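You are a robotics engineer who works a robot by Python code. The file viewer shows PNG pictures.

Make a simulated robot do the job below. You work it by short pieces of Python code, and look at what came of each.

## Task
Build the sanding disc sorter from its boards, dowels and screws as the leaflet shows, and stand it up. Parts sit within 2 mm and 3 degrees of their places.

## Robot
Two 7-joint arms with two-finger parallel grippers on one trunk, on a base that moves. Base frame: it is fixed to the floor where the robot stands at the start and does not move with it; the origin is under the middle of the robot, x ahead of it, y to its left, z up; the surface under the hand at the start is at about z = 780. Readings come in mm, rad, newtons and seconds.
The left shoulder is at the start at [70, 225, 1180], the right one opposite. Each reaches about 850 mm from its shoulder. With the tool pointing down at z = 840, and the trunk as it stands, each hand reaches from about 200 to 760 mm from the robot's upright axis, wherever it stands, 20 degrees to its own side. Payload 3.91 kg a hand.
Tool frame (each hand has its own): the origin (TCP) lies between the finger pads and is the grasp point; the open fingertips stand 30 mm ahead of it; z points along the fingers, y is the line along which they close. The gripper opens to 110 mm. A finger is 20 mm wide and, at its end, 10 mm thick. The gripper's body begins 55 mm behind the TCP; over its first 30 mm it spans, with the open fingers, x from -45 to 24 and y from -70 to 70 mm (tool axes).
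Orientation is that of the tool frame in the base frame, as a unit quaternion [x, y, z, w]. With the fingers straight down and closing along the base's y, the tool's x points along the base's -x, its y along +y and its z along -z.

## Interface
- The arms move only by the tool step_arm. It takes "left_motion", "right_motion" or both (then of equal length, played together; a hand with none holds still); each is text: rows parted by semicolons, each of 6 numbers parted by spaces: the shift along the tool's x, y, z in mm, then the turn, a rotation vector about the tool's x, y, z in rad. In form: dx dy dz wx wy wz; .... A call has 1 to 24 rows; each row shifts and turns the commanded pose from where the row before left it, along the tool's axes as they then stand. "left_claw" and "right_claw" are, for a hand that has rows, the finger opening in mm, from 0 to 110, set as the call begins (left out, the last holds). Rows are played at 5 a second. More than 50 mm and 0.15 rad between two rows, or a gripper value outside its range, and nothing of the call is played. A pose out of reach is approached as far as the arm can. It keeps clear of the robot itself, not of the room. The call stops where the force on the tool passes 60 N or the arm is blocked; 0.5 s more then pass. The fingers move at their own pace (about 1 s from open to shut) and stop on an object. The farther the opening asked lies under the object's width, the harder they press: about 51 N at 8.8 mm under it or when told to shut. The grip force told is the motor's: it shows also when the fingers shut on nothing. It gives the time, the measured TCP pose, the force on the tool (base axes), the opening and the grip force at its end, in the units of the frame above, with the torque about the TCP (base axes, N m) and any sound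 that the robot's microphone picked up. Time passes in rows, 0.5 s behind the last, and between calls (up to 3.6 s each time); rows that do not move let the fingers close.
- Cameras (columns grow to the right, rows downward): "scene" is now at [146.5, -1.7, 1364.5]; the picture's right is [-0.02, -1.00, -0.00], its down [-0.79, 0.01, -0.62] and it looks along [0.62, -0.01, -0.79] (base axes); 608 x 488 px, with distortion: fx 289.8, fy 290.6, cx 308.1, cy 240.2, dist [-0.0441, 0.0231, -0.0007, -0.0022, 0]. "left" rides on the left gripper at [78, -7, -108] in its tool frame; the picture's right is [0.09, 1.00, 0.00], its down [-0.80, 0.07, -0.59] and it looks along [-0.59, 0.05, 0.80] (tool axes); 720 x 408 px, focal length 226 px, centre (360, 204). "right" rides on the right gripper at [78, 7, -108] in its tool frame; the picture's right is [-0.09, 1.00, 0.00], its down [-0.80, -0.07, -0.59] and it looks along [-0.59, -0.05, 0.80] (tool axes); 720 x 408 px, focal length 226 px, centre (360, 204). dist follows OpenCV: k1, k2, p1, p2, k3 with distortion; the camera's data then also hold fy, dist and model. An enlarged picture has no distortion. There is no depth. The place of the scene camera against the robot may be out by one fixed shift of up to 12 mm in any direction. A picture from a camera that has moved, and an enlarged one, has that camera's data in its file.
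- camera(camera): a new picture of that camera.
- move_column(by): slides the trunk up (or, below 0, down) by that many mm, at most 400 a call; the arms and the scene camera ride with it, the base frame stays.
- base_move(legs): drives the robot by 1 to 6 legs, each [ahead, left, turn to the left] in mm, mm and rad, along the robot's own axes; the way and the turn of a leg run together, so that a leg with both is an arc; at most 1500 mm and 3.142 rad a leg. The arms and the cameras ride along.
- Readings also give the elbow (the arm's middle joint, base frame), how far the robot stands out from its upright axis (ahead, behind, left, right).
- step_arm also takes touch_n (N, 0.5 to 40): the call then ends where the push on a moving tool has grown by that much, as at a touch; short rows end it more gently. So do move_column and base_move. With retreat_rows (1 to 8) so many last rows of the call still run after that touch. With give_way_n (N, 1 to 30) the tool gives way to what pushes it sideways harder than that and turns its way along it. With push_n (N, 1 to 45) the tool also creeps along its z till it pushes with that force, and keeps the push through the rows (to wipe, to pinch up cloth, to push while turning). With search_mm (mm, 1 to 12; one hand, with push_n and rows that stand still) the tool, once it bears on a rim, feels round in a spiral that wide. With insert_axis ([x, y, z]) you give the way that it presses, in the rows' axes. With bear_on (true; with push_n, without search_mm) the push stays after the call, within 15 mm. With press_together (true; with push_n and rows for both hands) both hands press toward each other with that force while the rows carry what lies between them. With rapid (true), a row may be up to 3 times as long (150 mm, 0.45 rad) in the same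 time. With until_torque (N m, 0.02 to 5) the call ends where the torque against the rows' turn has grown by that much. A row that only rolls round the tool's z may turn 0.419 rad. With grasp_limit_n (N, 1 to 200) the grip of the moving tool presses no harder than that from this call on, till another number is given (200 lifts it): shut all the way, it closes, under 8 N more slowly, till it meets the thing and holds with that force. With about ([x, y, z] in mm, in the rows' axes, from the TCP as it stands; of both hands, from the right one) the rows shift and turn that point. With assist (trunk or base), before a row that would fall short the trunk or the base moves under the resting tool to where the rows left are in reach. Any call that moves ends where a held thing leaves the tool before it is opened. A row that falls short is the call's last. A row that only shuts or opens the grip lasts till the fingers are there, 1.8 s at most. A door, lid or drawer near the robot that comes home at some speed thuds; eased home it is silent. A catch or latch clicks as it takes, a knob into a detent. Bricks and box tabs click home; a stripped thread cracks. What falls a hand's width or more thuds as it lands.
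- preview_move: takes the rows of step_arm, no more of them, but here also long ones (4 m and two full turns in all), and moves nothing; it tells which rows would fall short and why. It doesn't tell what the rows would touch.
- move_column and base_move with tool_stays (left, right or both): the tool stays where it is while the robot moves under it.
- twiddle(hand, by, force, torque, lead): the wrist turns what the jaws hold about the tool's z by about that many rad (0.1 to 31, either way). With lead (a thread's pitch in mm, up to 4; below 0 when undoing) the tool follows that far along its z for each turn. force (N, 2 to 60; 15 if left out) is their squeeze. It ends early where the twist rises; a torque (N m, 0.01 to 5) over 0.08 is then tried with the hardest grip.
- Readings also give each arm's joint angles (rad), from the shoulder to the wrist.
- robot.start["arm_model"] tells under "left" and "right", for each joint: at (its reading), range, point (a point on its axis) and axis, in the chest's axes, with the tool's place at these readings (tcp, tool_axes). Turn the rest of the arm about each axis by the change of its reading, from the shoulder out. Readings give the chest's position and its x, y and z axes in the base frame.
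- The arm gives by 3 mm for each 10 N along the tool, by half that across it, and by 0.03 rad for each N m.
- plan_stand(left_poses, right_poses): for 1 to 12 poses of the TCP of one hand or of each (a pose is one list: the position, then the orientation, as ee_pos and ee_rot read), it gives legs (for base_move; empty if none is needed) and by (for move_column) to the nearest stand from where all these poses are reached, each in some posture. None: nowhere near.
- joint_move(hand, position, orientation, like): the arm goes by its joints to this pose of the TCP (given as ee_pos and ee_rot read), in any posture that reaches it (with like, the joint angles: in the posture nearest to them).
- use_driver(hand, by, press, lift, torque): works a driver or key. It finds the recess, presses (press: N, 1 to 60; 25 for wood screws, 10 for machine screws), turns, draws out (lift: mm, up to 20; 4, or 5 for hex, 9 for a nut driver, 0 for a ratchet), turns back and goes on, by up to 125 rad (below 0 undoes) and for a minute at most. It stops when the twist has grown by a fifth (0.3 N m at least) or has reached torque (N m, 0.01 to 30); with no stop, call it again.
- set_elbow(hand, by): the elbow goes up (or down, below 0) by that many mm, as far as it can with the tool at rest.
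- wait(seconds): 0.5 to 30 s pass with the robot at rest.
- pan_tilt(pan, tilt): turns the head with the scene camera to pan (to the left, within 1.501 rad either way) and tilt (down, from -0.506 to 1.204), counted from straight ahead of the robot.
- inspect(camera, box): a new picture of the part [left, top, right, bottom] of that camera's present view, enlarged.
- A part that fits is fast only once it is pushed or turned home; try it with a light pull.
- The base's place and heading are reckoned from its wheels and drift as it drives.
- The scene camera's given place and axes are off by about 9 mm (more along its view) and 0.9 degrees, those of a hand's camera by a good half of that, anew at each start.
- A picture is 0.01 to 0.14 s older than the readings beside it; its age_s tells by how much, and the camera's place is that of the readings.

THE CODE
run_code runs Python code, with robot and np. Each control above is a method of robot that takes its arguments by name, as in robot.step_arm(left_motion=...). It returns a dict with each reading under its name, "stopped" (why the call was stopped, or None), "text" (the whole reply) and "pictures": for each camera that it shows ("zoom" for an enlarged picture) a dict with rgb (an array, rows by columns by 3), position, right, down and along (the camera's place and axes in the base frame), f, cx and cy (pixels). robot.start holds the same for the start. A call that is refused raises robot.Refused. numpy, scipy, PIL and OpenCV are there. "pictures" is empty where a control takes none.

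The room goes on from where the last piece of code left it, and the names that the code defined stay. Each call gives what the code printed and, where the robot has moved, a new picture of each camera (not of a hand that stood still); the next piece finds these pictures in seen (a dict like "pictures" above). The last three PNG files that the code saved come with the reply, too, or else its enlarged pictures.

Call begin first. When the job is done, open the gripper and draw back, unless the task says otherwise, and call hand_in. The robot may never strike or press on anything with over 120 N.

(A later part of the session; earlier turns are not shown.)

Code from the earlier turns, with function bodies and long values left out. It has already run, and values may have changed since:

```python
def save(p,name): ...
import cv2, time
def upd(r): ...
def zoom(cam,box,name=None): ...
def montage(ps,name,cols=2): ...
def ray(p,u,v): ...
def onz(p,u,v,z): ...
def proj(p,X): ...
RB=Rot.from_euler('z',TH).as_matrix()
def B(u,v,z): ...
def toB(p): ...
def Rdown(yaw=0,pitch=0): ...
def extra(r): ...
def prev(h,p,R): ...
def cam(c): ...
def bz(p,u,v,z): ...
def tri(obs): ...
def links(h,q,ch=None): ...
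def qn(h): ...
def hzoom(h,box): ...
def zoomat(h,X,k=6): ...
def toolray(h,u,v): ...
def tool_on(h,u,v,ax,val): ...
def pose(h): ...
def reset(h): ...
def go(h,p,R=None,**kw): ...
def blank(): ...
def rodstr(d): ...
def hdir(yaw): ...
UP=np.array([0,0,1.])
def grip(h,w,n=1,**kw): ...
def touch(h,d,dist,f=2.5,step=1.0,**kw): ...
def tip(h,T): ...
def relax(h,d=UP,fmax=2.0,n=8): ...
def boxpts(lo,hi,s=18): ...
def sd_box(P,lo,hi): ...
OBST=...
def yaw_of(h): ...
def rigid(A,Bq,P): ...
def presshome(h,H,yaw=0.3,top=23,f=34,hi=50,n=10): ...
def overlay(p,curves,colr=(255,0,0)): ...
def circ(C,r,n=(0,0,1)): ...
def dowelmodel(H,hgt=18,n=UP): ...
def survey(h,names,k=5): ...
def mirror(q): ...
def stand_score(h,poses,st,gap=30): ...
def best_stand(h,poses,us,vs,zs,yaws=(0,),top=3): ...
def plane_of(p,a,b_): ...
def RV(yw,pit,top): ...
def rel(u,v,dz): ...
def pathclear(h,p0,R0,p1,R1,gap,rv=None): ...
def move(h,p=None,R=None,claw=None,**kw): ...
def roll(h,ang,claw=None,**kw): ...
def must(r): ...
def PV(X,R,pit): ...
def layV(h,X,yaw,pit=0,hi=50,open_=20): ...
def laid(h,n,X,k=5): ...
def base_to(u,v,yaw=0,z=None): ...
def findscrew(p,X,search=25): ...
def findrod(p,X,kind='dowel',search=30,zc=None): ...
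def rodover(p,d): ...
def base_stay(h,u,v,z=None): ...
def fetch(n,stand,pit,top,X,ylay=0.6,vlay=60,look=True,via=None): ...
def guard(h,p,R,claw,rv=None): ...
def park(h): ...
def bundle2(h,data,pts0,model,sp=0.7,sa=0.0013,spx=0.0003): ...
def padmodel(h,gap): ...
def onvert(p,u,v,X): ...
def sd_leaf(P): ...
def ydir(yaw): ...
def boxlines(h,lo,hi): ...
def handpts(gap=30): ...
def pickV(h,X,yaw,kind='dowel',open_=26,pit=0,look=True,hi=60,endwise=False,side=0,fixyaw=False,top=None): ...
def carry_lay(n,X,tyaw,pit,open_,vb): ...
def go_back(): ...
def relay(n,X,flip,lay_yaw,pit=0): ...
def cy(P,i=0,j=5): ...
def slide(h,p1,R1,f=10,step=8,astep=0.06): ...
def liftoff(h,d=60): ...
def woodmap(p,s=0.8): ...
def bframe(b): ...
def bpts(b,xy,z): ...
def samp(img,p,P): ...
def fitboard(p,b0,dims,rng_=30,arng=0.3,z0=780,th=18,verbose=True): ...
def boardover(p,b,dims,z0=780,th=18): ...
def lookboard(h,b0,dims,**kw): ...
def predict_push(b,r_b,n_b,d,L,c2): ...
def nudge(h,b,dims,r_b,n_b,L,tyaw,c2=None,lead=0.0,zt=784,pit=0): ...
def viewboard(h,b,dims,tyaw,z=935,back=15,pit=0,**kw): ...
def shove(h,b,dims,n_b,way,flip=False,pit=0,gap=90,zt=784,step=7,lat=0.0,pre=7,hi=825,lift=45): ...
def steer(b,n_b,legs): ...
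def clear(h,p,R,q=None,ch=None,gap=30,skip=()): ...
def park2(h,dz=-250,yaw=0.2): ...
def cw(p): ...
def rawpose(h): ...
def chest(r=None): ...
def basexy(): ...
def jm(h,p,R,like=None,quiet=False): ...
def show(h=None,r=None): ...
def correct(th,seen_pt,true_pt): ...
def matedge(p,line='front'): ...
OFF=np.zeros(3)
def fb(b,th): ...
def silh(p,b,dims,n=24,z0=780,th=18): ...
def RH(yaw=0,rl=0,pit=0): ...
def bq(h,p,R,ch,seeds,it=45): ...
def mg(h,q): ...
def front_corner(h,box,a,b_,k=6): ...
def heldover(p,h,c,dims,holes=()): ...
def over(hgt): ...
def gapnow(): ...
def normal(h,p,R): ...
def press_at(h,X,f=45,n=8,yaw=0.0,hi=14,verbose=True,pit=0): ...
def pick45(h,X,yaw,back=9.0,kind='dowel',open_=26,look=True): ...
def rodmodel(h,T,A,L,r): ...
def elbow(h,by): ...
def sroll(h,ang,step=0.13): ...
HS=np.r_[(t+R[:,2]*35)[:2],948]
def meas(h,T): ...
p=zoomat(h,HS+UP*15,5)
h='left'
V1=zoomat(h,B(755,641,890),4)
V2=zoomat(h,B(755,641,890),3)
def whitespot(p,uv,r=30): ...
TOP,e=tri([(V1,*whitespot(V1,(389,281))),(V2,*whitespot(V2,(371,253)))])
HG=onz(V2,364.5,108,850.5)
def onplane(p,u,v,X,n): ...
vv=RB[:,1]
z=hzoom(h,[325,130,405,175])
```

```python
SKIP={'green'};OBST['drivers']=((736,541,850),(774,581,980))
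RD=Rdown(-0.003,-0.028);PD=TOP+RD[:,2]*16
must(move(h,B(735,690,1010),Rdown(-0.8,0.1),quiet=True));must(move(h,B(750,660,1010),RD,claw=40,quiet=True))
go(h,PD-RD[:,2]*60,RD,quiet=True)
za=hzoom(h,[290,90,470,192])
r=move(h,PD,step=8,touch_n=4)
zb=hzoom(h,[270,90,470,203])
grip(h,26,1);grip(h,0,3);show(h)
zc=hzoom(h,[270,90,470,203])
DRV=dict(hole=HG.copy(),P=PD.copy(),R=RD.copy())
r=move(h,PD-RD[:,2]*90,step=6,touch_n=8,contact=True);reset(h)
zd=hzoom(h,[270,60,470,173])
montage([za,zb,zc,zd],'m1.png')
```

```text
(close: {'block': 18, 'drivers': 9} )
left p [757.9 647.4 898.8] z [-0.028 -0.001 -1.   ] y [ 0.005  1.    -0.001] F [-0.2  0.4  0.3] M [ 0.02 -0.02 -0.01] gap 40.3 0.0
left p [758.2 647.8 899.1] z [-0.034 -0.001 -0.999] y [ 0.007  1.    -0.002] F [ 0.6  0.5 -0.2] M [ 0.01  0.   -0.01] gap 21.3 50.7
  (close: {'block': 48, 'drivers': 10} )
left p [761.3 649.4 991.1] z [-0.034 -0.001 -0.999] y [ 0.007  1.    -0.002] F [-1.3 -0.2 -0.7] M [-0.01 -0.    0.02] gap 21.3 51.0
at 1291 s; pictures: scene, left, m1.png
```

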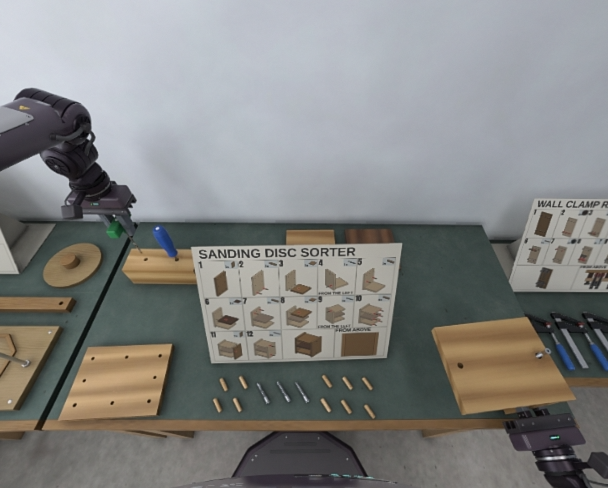

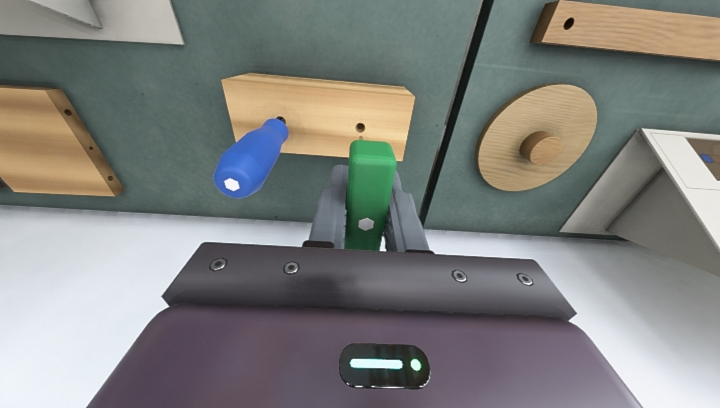

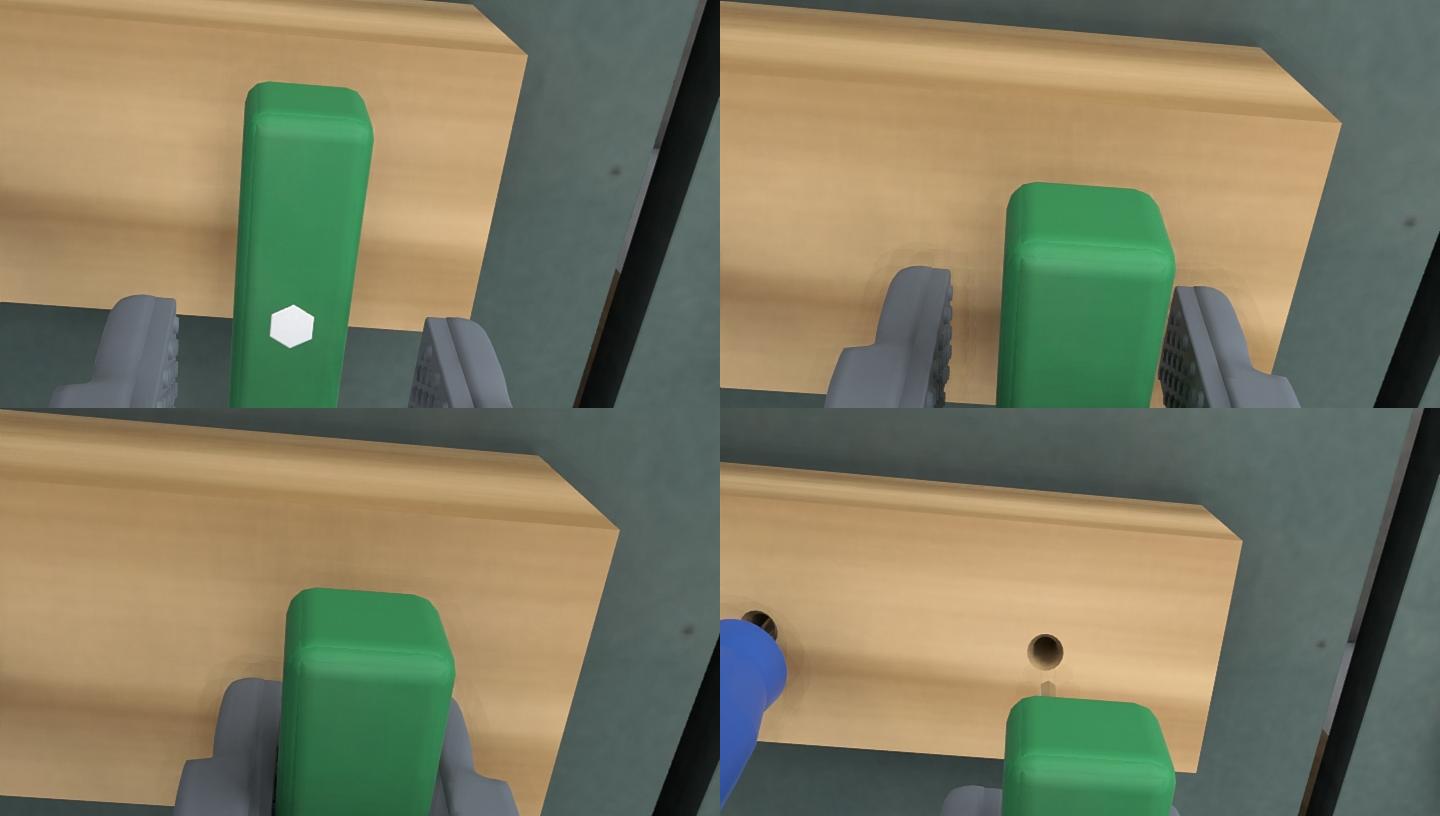

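```python
TOOLPTS={'left':np.r_[[(0,0,z) for z in range(30,121,10)],boxpts((-36,-11,-16),(36,11,6))].astype(float),'right':np.zeros((0,3))}
def clear(h,p,R,q=None,ch=None,gap=30,skip=()):
    HP=handpts(gap);body=np.r_[HP[:,2]<-54,np.ones(len(TOOLPTS[h]),bool)];HP=np.r_[HP,TOOLPTS[h]];P=(p+HP@R.T)@RB;out={};A=None
    if q is not None:
        L=links(h,q,ch);fl=toB(p-R[:,2]*135)
        segs=[(L[0],L[1],62),(L[1],L[2],55),(L[2],L[3],50),(L[3],fl,45)]
        A=np.concatenate([np.linspace(a,b_,10) for a,b_,_ in segs]);rad=np.repeat([s_[2] for s_ in segs],10)
    for n in ['leaf']+list(OBST):
        if n in skip: continue
        f=sd_leaf if n=='leaf' else (lambda X:sd_box(X-OFF,*OBST[n]))
        d=f(P[body] if (n=='bench' or n.startswith('asm')) else P).min()
        if A is not None: d=min(d,(f(A)-rad).min())
        if d<60: out[n]=int(d)
    return out
TIPRAY=toolray('left',270+328/3.6,60+277/3.6)
must(move(h,B(740,655,1060),Rdown(-0.1,0),quiet=True));must(move(h,rel(420,270,-195),Rdown(-0.4,0.05),quiet=True))
base_stay('right',40,30);base_stay('right',10,-190)
SKIP={'green','asm1'};go('right',B(436,-225,864),RH(0.1,0),quiet=True);SKIP={'green'}
print(qn('right'))
must(move(h,B(440,-30,1140),Rdown(-1.2,0),quiet=True));print(qn(h))
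print(prev(h,B(470,-320,1130),Rdown(-1.2,0)))
```

```text
base [36.251 28.12  -0.002] hand [ 435. -231.  865.]
base [  12.475 -187.705    0.001] hand [ 435. -228.  864.]
[-0.063  0.236 -1.164  1.293  1.121  0.213 -2.662]
[ 2.224  0.661 -2.098  2.047 -1.248  0.396  1.681]
every row is in reach
at 1307 s; pictures: scene, right, left
```

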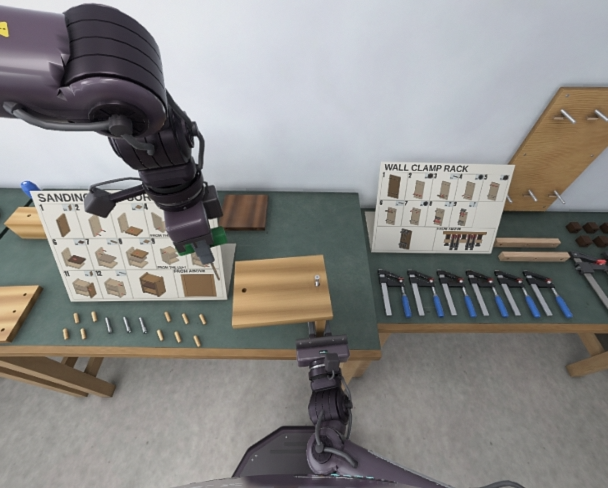

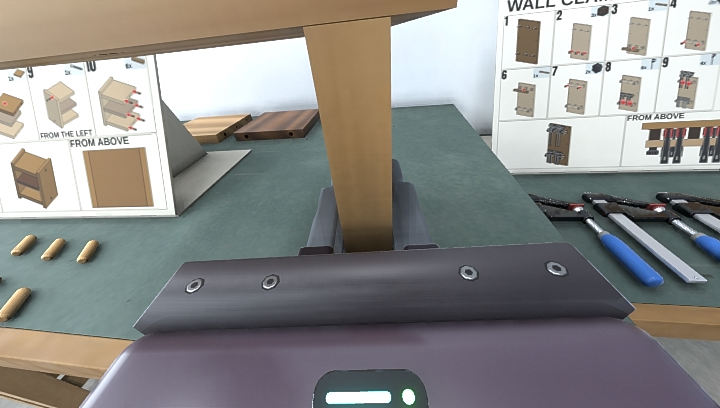

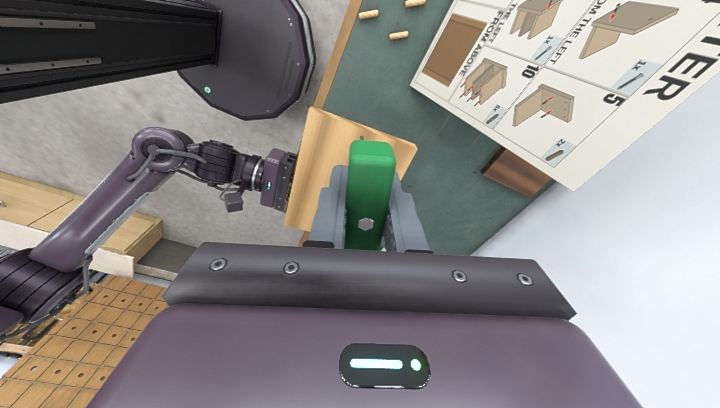

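```python
OBST['asm1']=((385,-255,930),(555,-35,960));OBST['asm2']=((463,-230,950),(479,-214,990))
must(move(h,B(470,-305,1135),Rdown(-2.05,0),quiet=True));go(h,B(470,-305,1010),quiet=True);print(qn(h))
t,R=pose(h);p=zoomat('right',t+R[:,2]*100,3);W1=p
p2=hzoom(h,[300,105,420,173])
montage([overlay(p,[[t,t+R[:,2]*115]]),p2],'m1.png')
```

```text
[ 1.822 -0.276 -2.112  1.257 -1.054  0.407  1.096]
at 1312 s; pictures: scene, right, left, m1.png
```

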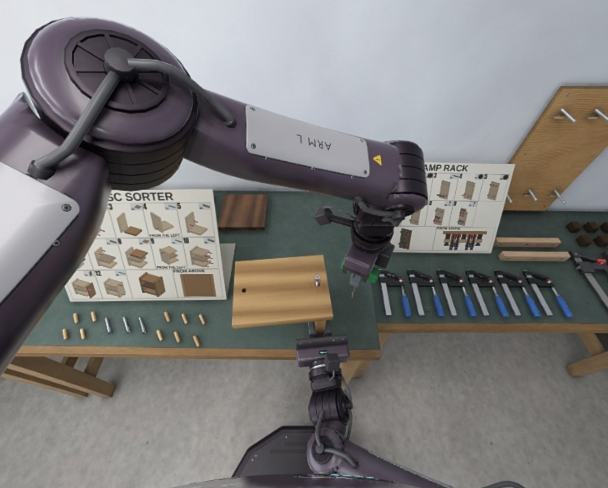

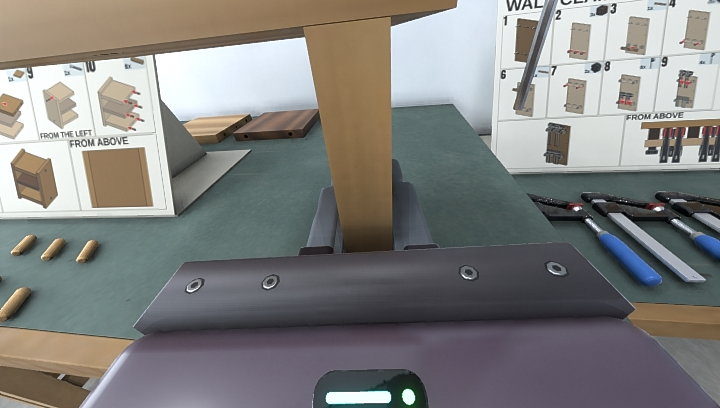

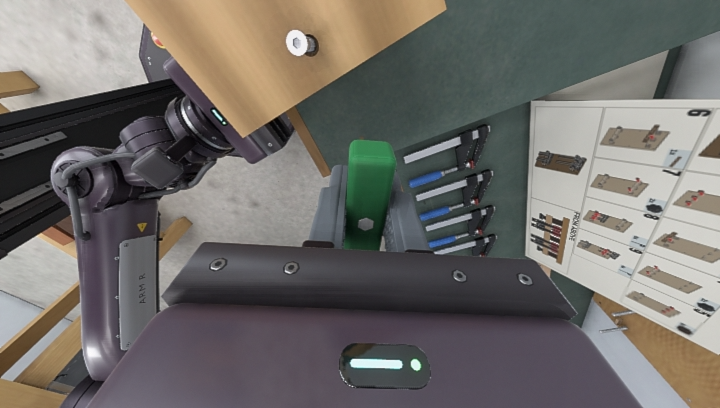

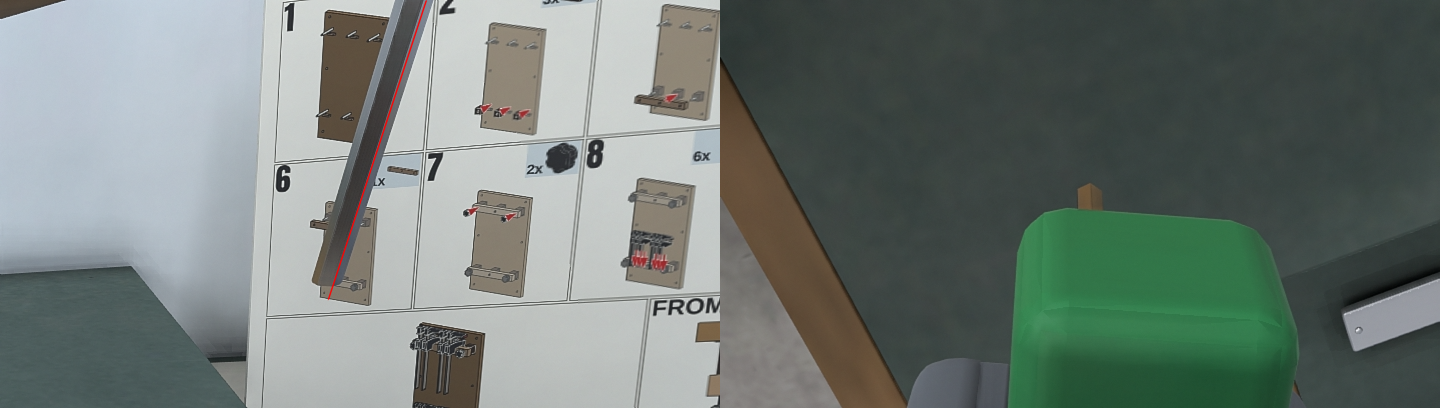

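```python
t,R=pose(h)
for uv in [(326,281),(414,0)]: print(R.T@(onplane(W1,*uv,t,R[:,1])-t))
X,e=tri([(W1,326,281),(p2,369.5,196)]);print(R.T@(X-t),e)
print(tool_on(h,300+369.5/6,105+196/6,2,112))
ims=[hzoom(h,[240,10,360,78])]
must(move(h,B(470,-305,1140),quiet=True))
SKIP={'green','asm1','asm2'}
r=touch('right',-UP,14,f=7,step=0.8);move('right',pose('right')[0]-UP*4,contact=True,tail=2);SKIP={'green'}
t,R=pose('right');HS=np.r_[(t+R[:,2]*35)[:2],948];print(toB(HS))
RDv=Rdown(-1.2,0)
go(h,HS+UP*(29+112+25)+hdir(-1.2)*18,RDv,quiet=True);print(qn(h))
p=zoomat(h,HS+UP*20,6);ims.append(overlay(p,[circ(HS,5.5),circ(HS+UP*29,5)]));V1=p
montage(ims,'m1.png')
```

```text
[  1.234   0.    111.951]
[ 1.476 -0.    74.038]
[  0.569  -1.295 111.36 ] [0.69, 0.69]
[ -0.396  -1.189 112.   ]
right p [ 436.1 -227.3  854.8] z [0.995 0.1   0.011] y [ 0.1   -0.995 -0.002] F [-0.7 -4.5 11.9] M [-0.58  0.81  0.15] gap 18.1 51.2
[ 470.787 -221.637  948.   ]
  (close: {'asm1': 34, 'asm2': 9} )
[ 1.99   0.012 -1.934  1.499 -1.241  0.442  1.848]
at 1320 s; pictures: scene, right, left, m1.png
```

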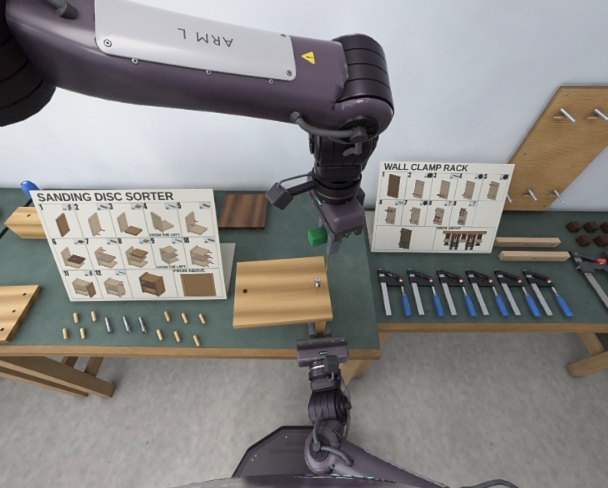

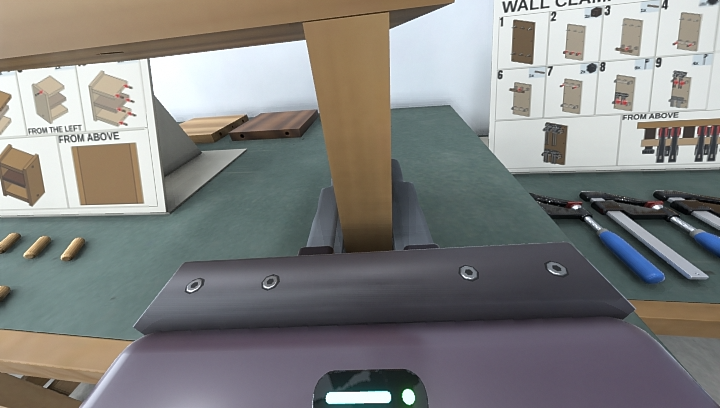

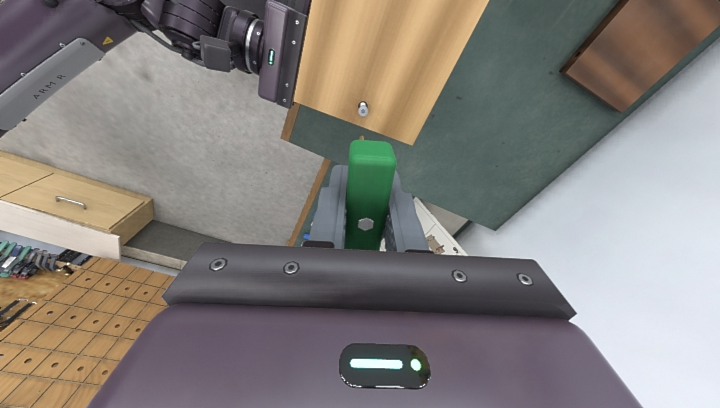

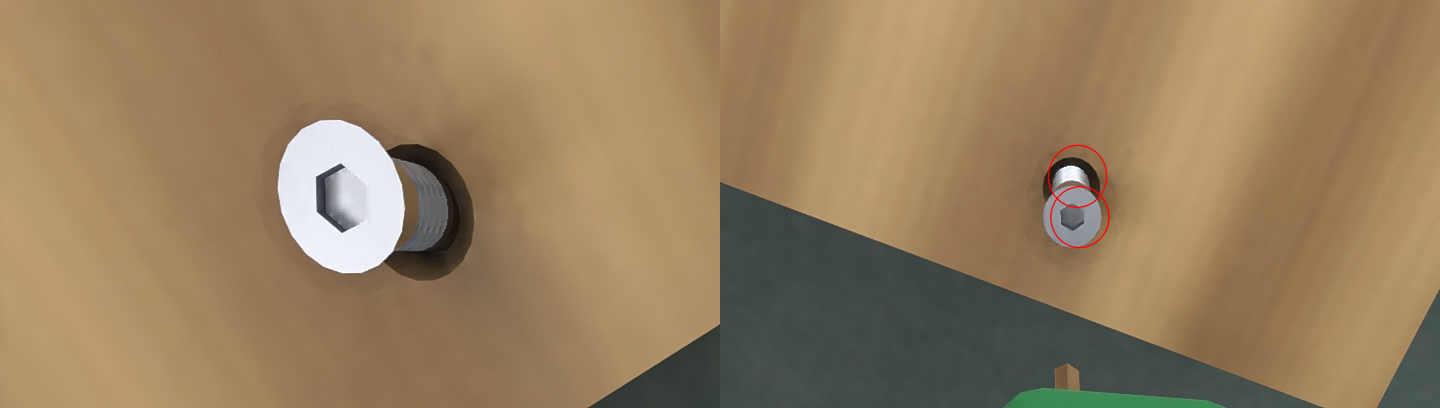

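```python
DT=np.array([0,-1.2,112.])
print(bz(ims[0],342,197,987.0),bz(ims[0],428,212,958.0))
SKIP={'green','asm1','asm2'};move('right',pose('right')[0]+UP*2.5,contact=True,tail=2);SKIP={'green'}
OBST['asm1']=((385,-255,930),(555,-35,949));OBST['asm2']=((463,-230,950),(479,-214,979))
V1=zoomat(h,HS+UP*20,6)
go(h,HS+UP*(29+112+25)+hdir(-2.6)*(-0),Rdown(-2.6,0),quiet=True);go(h,HS+UP*(29+112+20)+hdir(-2.6)*12,quiet=True)
V2=zoomat(h,HS+UP*20,6)
montage([V1,V2],'m1.png')
```

```text
[ 469.6 -221.   987. ] [ 470.4 -223.1  958. ]
right p [ 435.7 -227.7  855.5] z [0.995 0.094 0.017] y [ 0.094 -0.996  0.   ] F [ 1.6 -2.4 -1.2] M [-0.35 -0.45 -0.22] gap 18.1 50.7
  (close: {'asm1': 40, 'asm2': 10} )
at 1329 s; pictures: scene, left, m1.png
```

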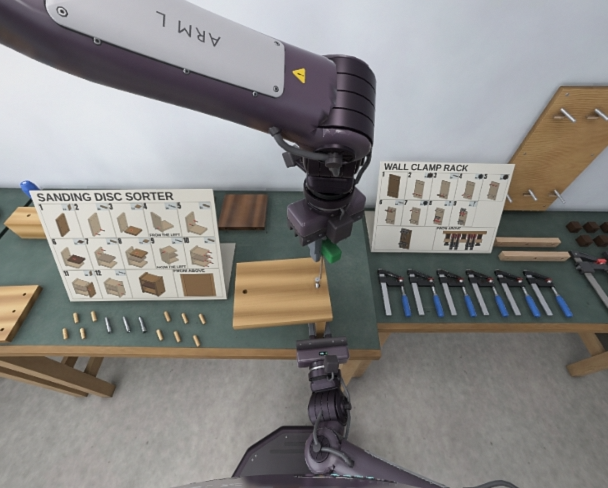

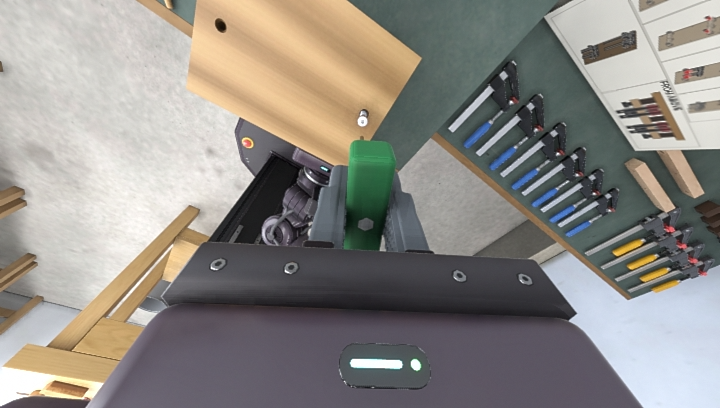

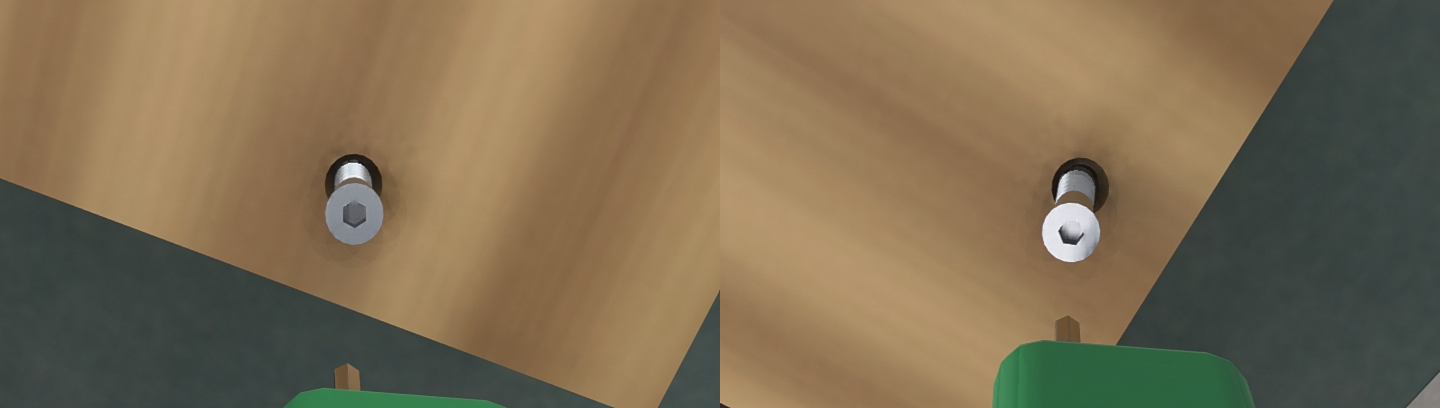

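```python
HD,e=tri([(V1,354,213),(V2,351,232)]);HH,e2=tri([(V1,353,183),(V2,360,187)]);print(toB(HD),e,toB(HH),e2)
HD=onz(V2,351,232,977);HH=onz(V2,360,187,948);print(toB(HD),toB(HH))
aim=HD*0.7+HH*0.3;aim[2]=977
SKIP={'green','asm2'};RDv=Rdown(-2.6,0)
go(h,aim+UP*6-RDv@DT,RDv,step=8);print(qn(h))
ps=cam('scene');uv=proj(ps,HD)[0];zs0=zoom('scene',[uv[0]-40,uv[1]-38,uv[0]+60,uv[1]+42])
r=upd(robot.use_driver(hand='left',by=12,press=25,lift=5,torque=2.5));extra(r);reset(h);reset('right');show();print(qn(h))
zs1=zoom('scene',[uv[0]-40,uv[1]-38,uv[0]+60,uv[1]+42])
montage([zs0,zs1],'m1.png')
```

```text
[ 469.044 -220.996  980.821] [0.42, 0.42] [ 469.998 -222.66   952.119] [0.48, 0.48]
[ 468.09  -222.112  977.   ] [ 469.088 -223.841  948.   ]
left p [ 469.9 -223.4 1095.5] z [ 0.006 -0.009 -1.   ] y [ 0.516 -0.856  0.01 ] F [ 0.1  0.  -0.6] M [ 0.   -0.01  0.01] gap 21.3 50.3
[ 2.133  0.    -2.145  1.639 -0.953  0.513  0.611]
  !! turned: 0.698
  !! stopped: the bit has slid off the head
left p [ 470.  -230.4 1075.6] z [-0.022 -0.045 -0.999] y [ 0.817  0.575 -0.044] F [ 0.4  0.5 -0.8] M [-0.02 -0.02  0.  ] gap 21.3 50.9
right p [ 435.  -227.7  854.4] z [0.996 0.093 0.014] y [ 0.092 -0.996  0.002] F [-3.8 -4.4  4.6] M [-0.54  0.7   0.16] gap 18.1 50.5
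[ 1.854  0.089 -1.885  1.543 -1.244  0.312  2.075]
at 1358 s; pictures: scene, left, m1.png
```

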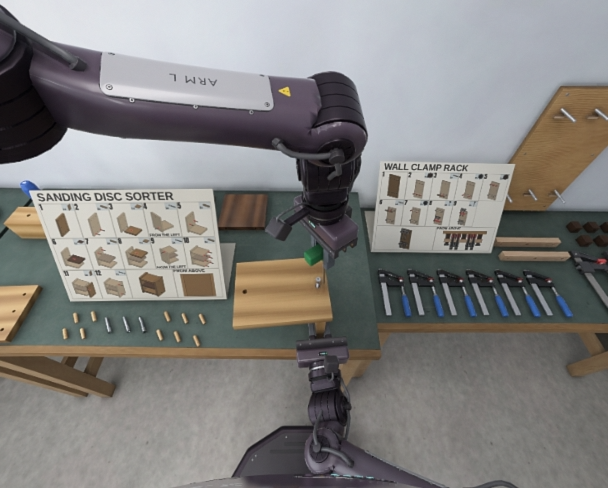

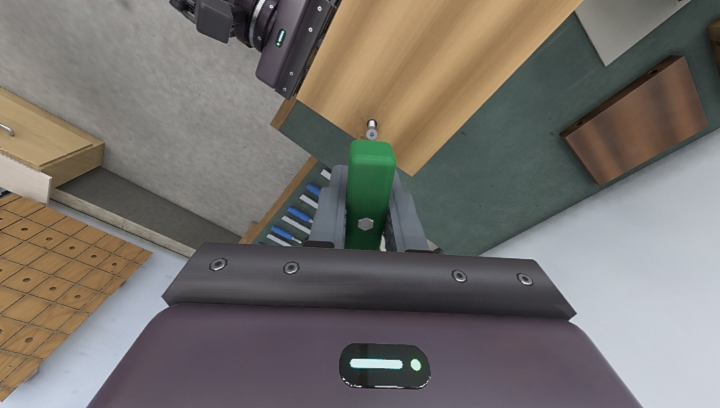

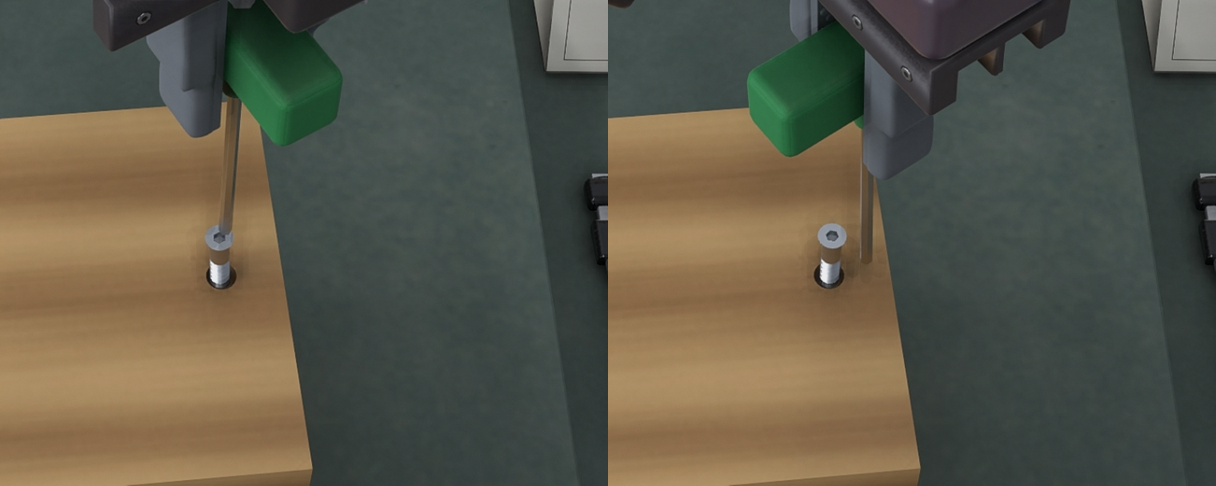

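```python
SKIP={'green','asm2'}
move(h,pose(h)[0]+UP*32,step=8,quiet=True)
RDv=Rdown(-np.pi/2,0)
go(h,np.r_[HD[:2],977+8]-RDv@DT,RDv,step=8)
def views():
    ps=cam('scene');uv=proj(ps,HD)[0];zs=zoom('scene',[uv[0]-45,uv[1]-38,uv[0]+55,uv[1]+42]);return zs,hzoom(h,[300,100,420,168])
def big(p,c,r=70,k=4):
    im=p['rgb'] if isinstance(p,dict) else p;c=np.array(c,int);return cv2.resize(np.ascontiguousarray(im[max(0,c[1]-r):c[1]+r,max(0,c[0]-r):c[0]+r]),None,fx=k,fy=k,interpolation=cv2.INTER_CUBIC)
zs,zl=views()
montage([big(zs,(250,230)),big(zl,(370,200))],'m1.png')
```

```text
left p [ 469.  -223.5 1096.5] z [-0.     0.003 -1.   ] y [ 1.     0.003 -0.   ] F [-0.3  0.5 -0.1] M [ 0.    0.   -0.02] gap 21.3 50.9
at 1366 s; pictures: scene, left, m1.png
```

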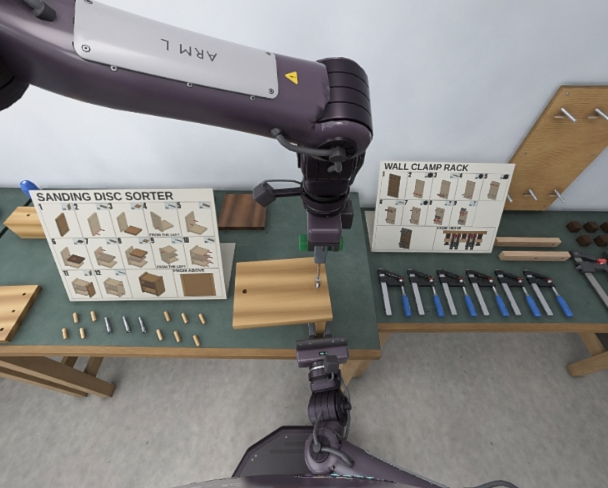

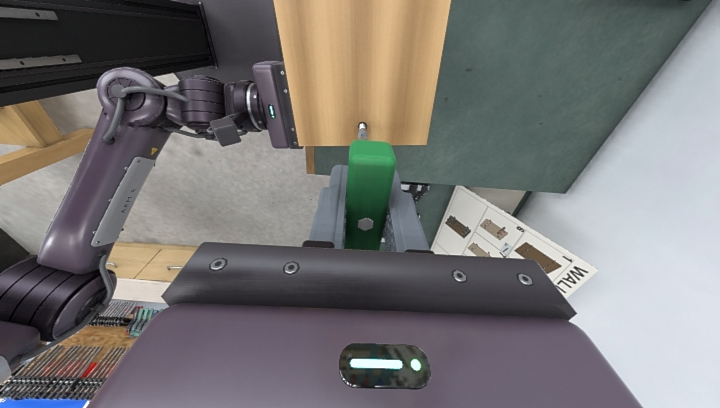

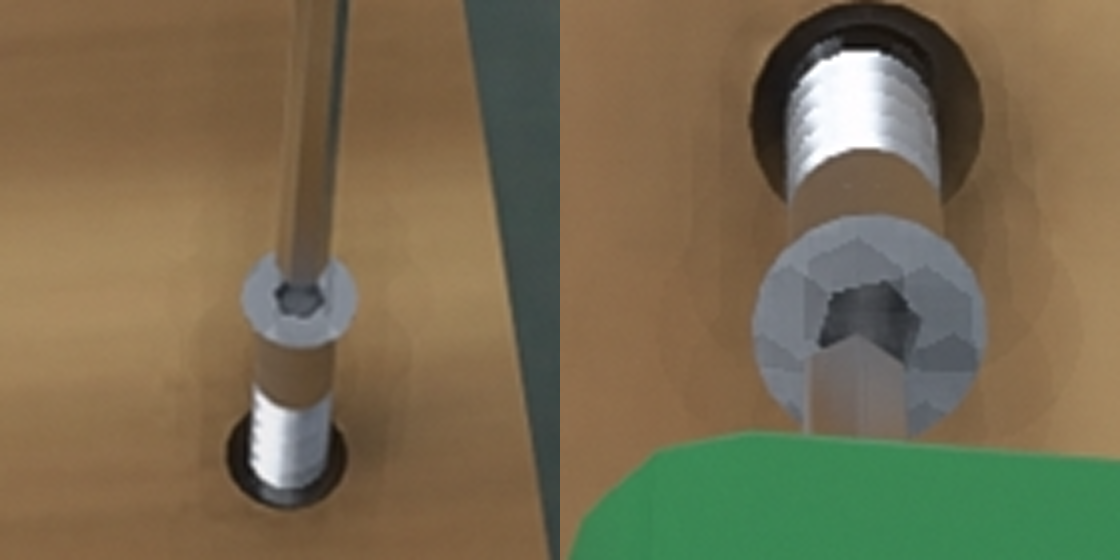

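```python
import inspect as _i
print(pose('left'),pose('right'))
```

```text
(array([ 419.63 , -305.908, 1096.839]), array([[ 0.184,  0.983,  0.   ],
       [ 0.983, -0.184,  0.002],
       [ 0.002, -0.   , -1.   ]])) (array([ 385.1  , -304.644,  854.4  ]), array([[-0.014, -0.094,  0.995],
       [ 0.003, -0.996, -0.094],
       [ 1.   ,  0.002,  0.014]]))
at 1366 s; pictures: none, as the robot has not moved
```

```python
print(h,HD,toB(HD),DT)
a,b=views()
print(a['rgb'].shape,b['rgb'].shape)
show()
print(toB(tip('left',DT)),toB(meas('left',DT)))
```

```text
left [ 418.636 -305.263  977.   ] [ 468.09  -222.112  977.   ] [  0.   -1.2 112. ]
(486, 608, 3) (408, 720, 3)
left p [ 469.  -223.5 1096.5] z [-0.     0.003 -1.   ] y [ 1.     0.003 -0.   ] F [-0.3  0.5 -0.1] M [ 0.    0.   -0.02] gap 21.3 50.9
right p [ 435.2 -227.6  854.5] z [0.995 0.095 0.017] y [ 0.095 -0.995  0.002] F [ 1.6 -0.9 -0.6] M [-0.37 -0.47 -0.24] gap 18.1 50.9
[ 467.967 -222.374  984.84 ] [ 467.734 -223.197  984.501]
at 1366 s; pictures: 1685_zoom.png, 1686_zoom.png
```

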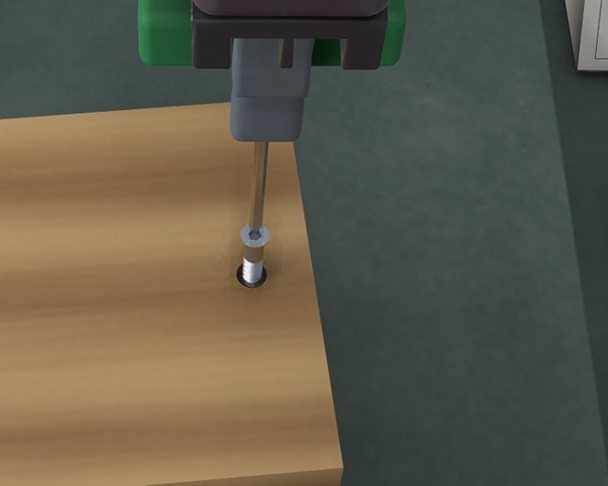

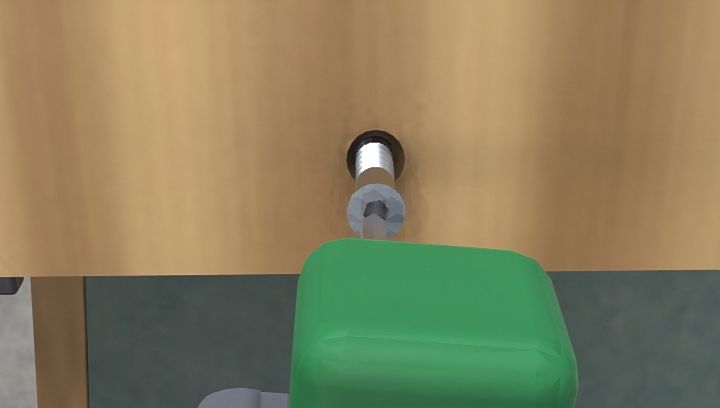

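```python
p,R=pose('left')
move('left',p+B(0.5,0,-2.0),R,tail=2)
r=upd(robot.use_driver(hand='left',by=12,press=25,lift=5,torque=2.5));print(r['text'][:900])
reset('left');reset('right');show()
a,b=views()
```

```text
left p [ 469.1 -221.6 1095. ] z [-0.     0.003 -1.   ] y [ 1.     0.003 -0.   ] F [-0.5  0.2 -0.5] M [0.01 0.02 0.01] gap 21.3 50.9
t: 1390.9
left_ee_pos: [404.5, -318.6, 1076.8]
left_ee_rot: [0.699, 0.714, -0.027, -0.008]
left_contact_force: [0.6, -0.1, -1.3]
left_moment: [0.03, 0.0, -0.01]
left_finger_gap: 21.3
left_finger_force: 50.6
left_joint angles: [1.887, 0.066, -1.923, 1.539, -1.218, 0.368, 1.7]
left_elbow: [364.3, -34.1, 1418.4]
right_ee_pos: [373.4, -309.9, 854.4]
right_ee_rot: [0.702, -0.037, 0.711, 0.038]
right_contact_force: [-1.3, -2.1, 0.9]
right_moment: [-0.47, -0.33, -0.21]
right_finger_gap: 18.1
right_finger_force: 51.6
right_joint angles: [-0.061, 0.206, -1.154, 1.232, 1.133, 0.248, -2.637]
right_elbow: [-24.8, -458.9, 1033.9]
trunk travel left (down, up): [-826.0, 114.0]
robot x, y, heading: [-32.5, -185.5, -0.202]
stands out: [517.0, 265.0, 290.0, 348.0]
chest position: [-26.6, -187.2, 1330.5]
chest axes: [[0.9801, -0.1983, -0.0032], [0.1983, 0.9801, 0.0007], [0.003, -0.0013, 1.0]]
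head pan, til
left p [ 467.3 -229.9 1076.8] z [-0.043 -0.037 -0.998] y [ 0.974  0.221 -0.05 ] F [ 0.6  0.  -1.3] M [ 0.03  0.01 -0.01] gap 21.3 50.6
right p [ 435.1 -227.6  854.4] z [0.995 0.097 0.013] y [ 0.097 -0.995  0.001] F [-0.9 -2.3  0.9] M [-0.4  -0.41 -0.21] gap 18.1 51.6
at 1391 s; pictures: scene, left, 1690_zoom.png, 1691_zoom.png
```

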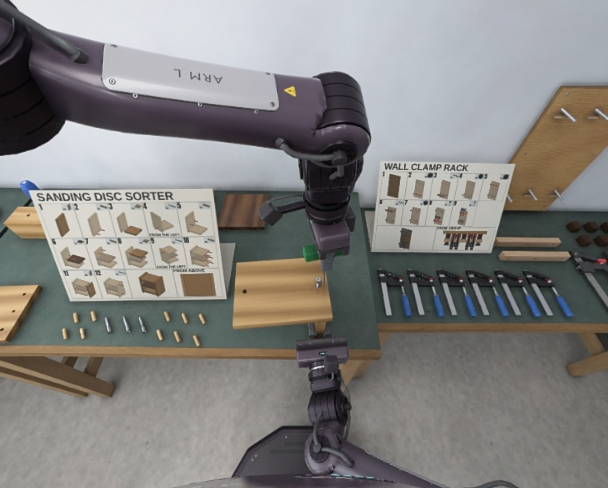

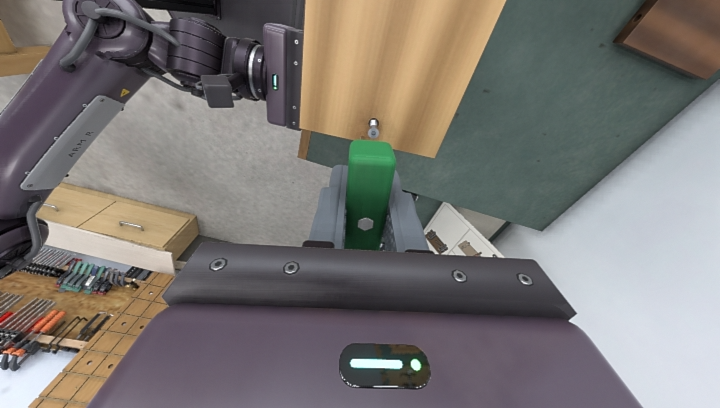

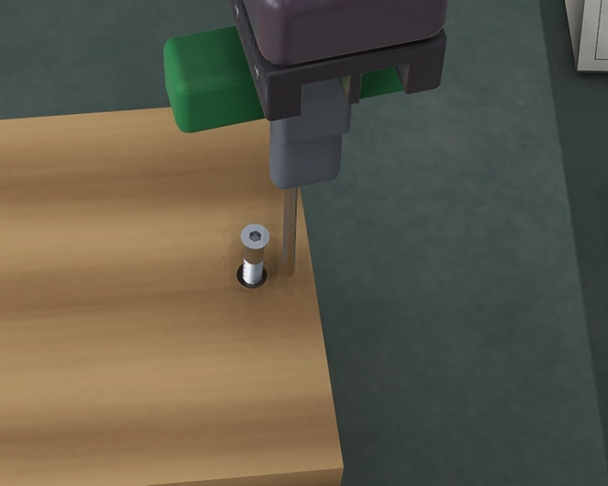

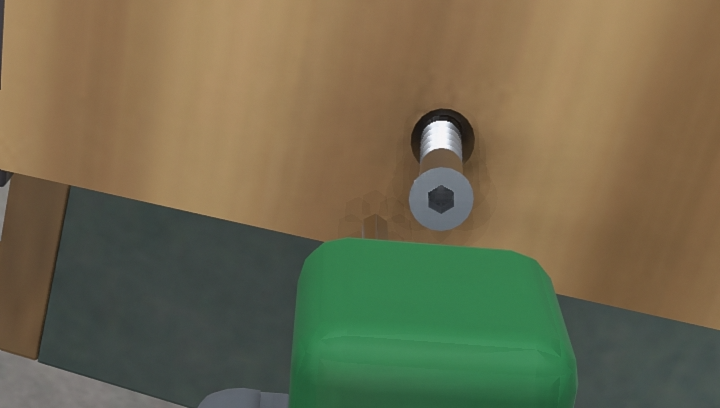

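```python
print(r['text'][900:]);print(r['stopped'])
p,R=pose('left')
move('left',p+UP*22,R,tail=1)
go('left',B(469.2,-222.0,1096),Rdown(-np.pi/2,0))
a,b=views()
```

```text
t: [0.002, 0.901]
turned: 1.745
stopped: the bit has slid off the head
the bit has slid off the head
left p [ 467.7 -229.9 1098.7] z [-0.043 -0.037 -0.998] y [ 0.974  0.221 -0.05 ] F [ 0.3 -0.  -0.6] M [ 0.01  0.01 -0.01] gap 21.3 51.0
left p [ 470.2 -221.3 1096.2] z [-0.003  0.005 -1.   ] y [ 1.    -0.002 -0.003] F [ 0.2 -0.7 -1.1] M [-0.    0.01  0.01] gap 21.3 51.0
at 1393 s; pictures: scene, left, 1699_zoom.png, 1700_zoom.png
```

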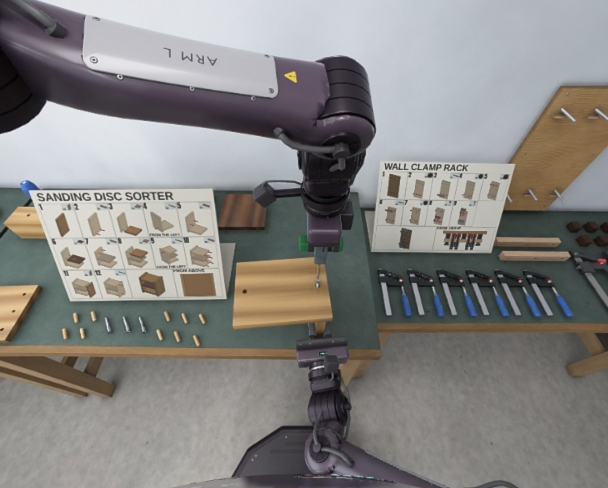

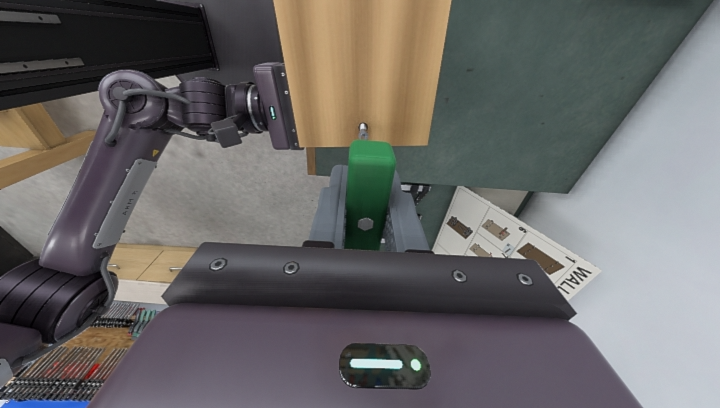

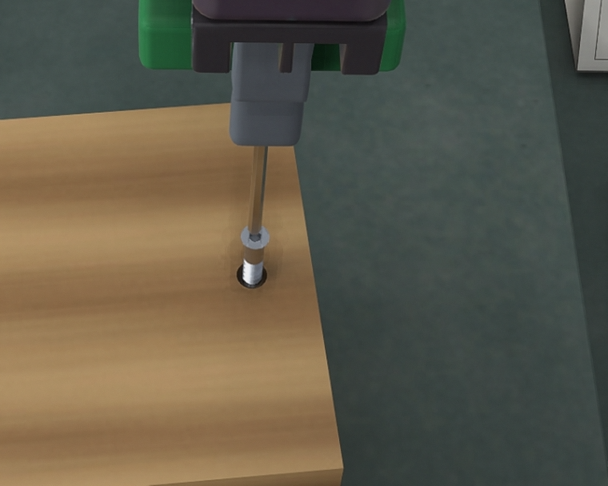

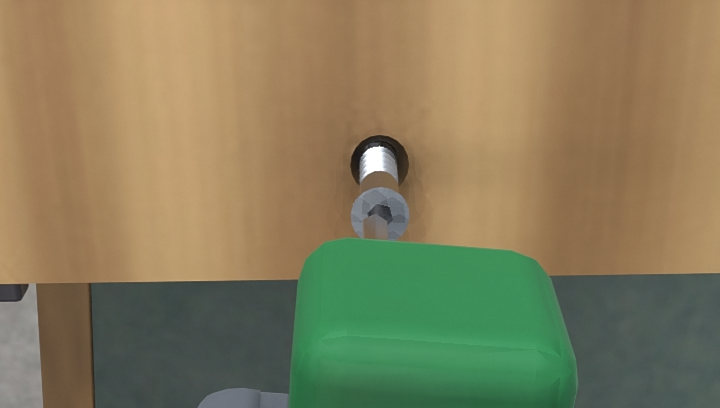

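```python
def tipto(h,X,R,T=None,**kw):
    T=DT if T is None else T
    return move(h,X-R@T,R,**kw)
X=tip('left',DT);print(toB(X))
R=Rdown(-np.pi/2+0.22,0)
tipto('left',X+B(0.8,0,-3),R,tail=2)
a,b=views()
montage([big(a,(255,235),60,7),big(b,(378,205),60,7)],'m.png');blank()
```

```text
[ 468.089 -221.43   984.064]
left p [ 469.  -222.5 1092.2] z [ 0.002 -0.001 -1.   ] y [0.977 0.215 0.001] F [ 0.2 -0.4 -1. ] M [-0.    0.01  0.03] gap 21.3 51.7
at 1394 s; pictures: scene, left, m.png, n.png
```

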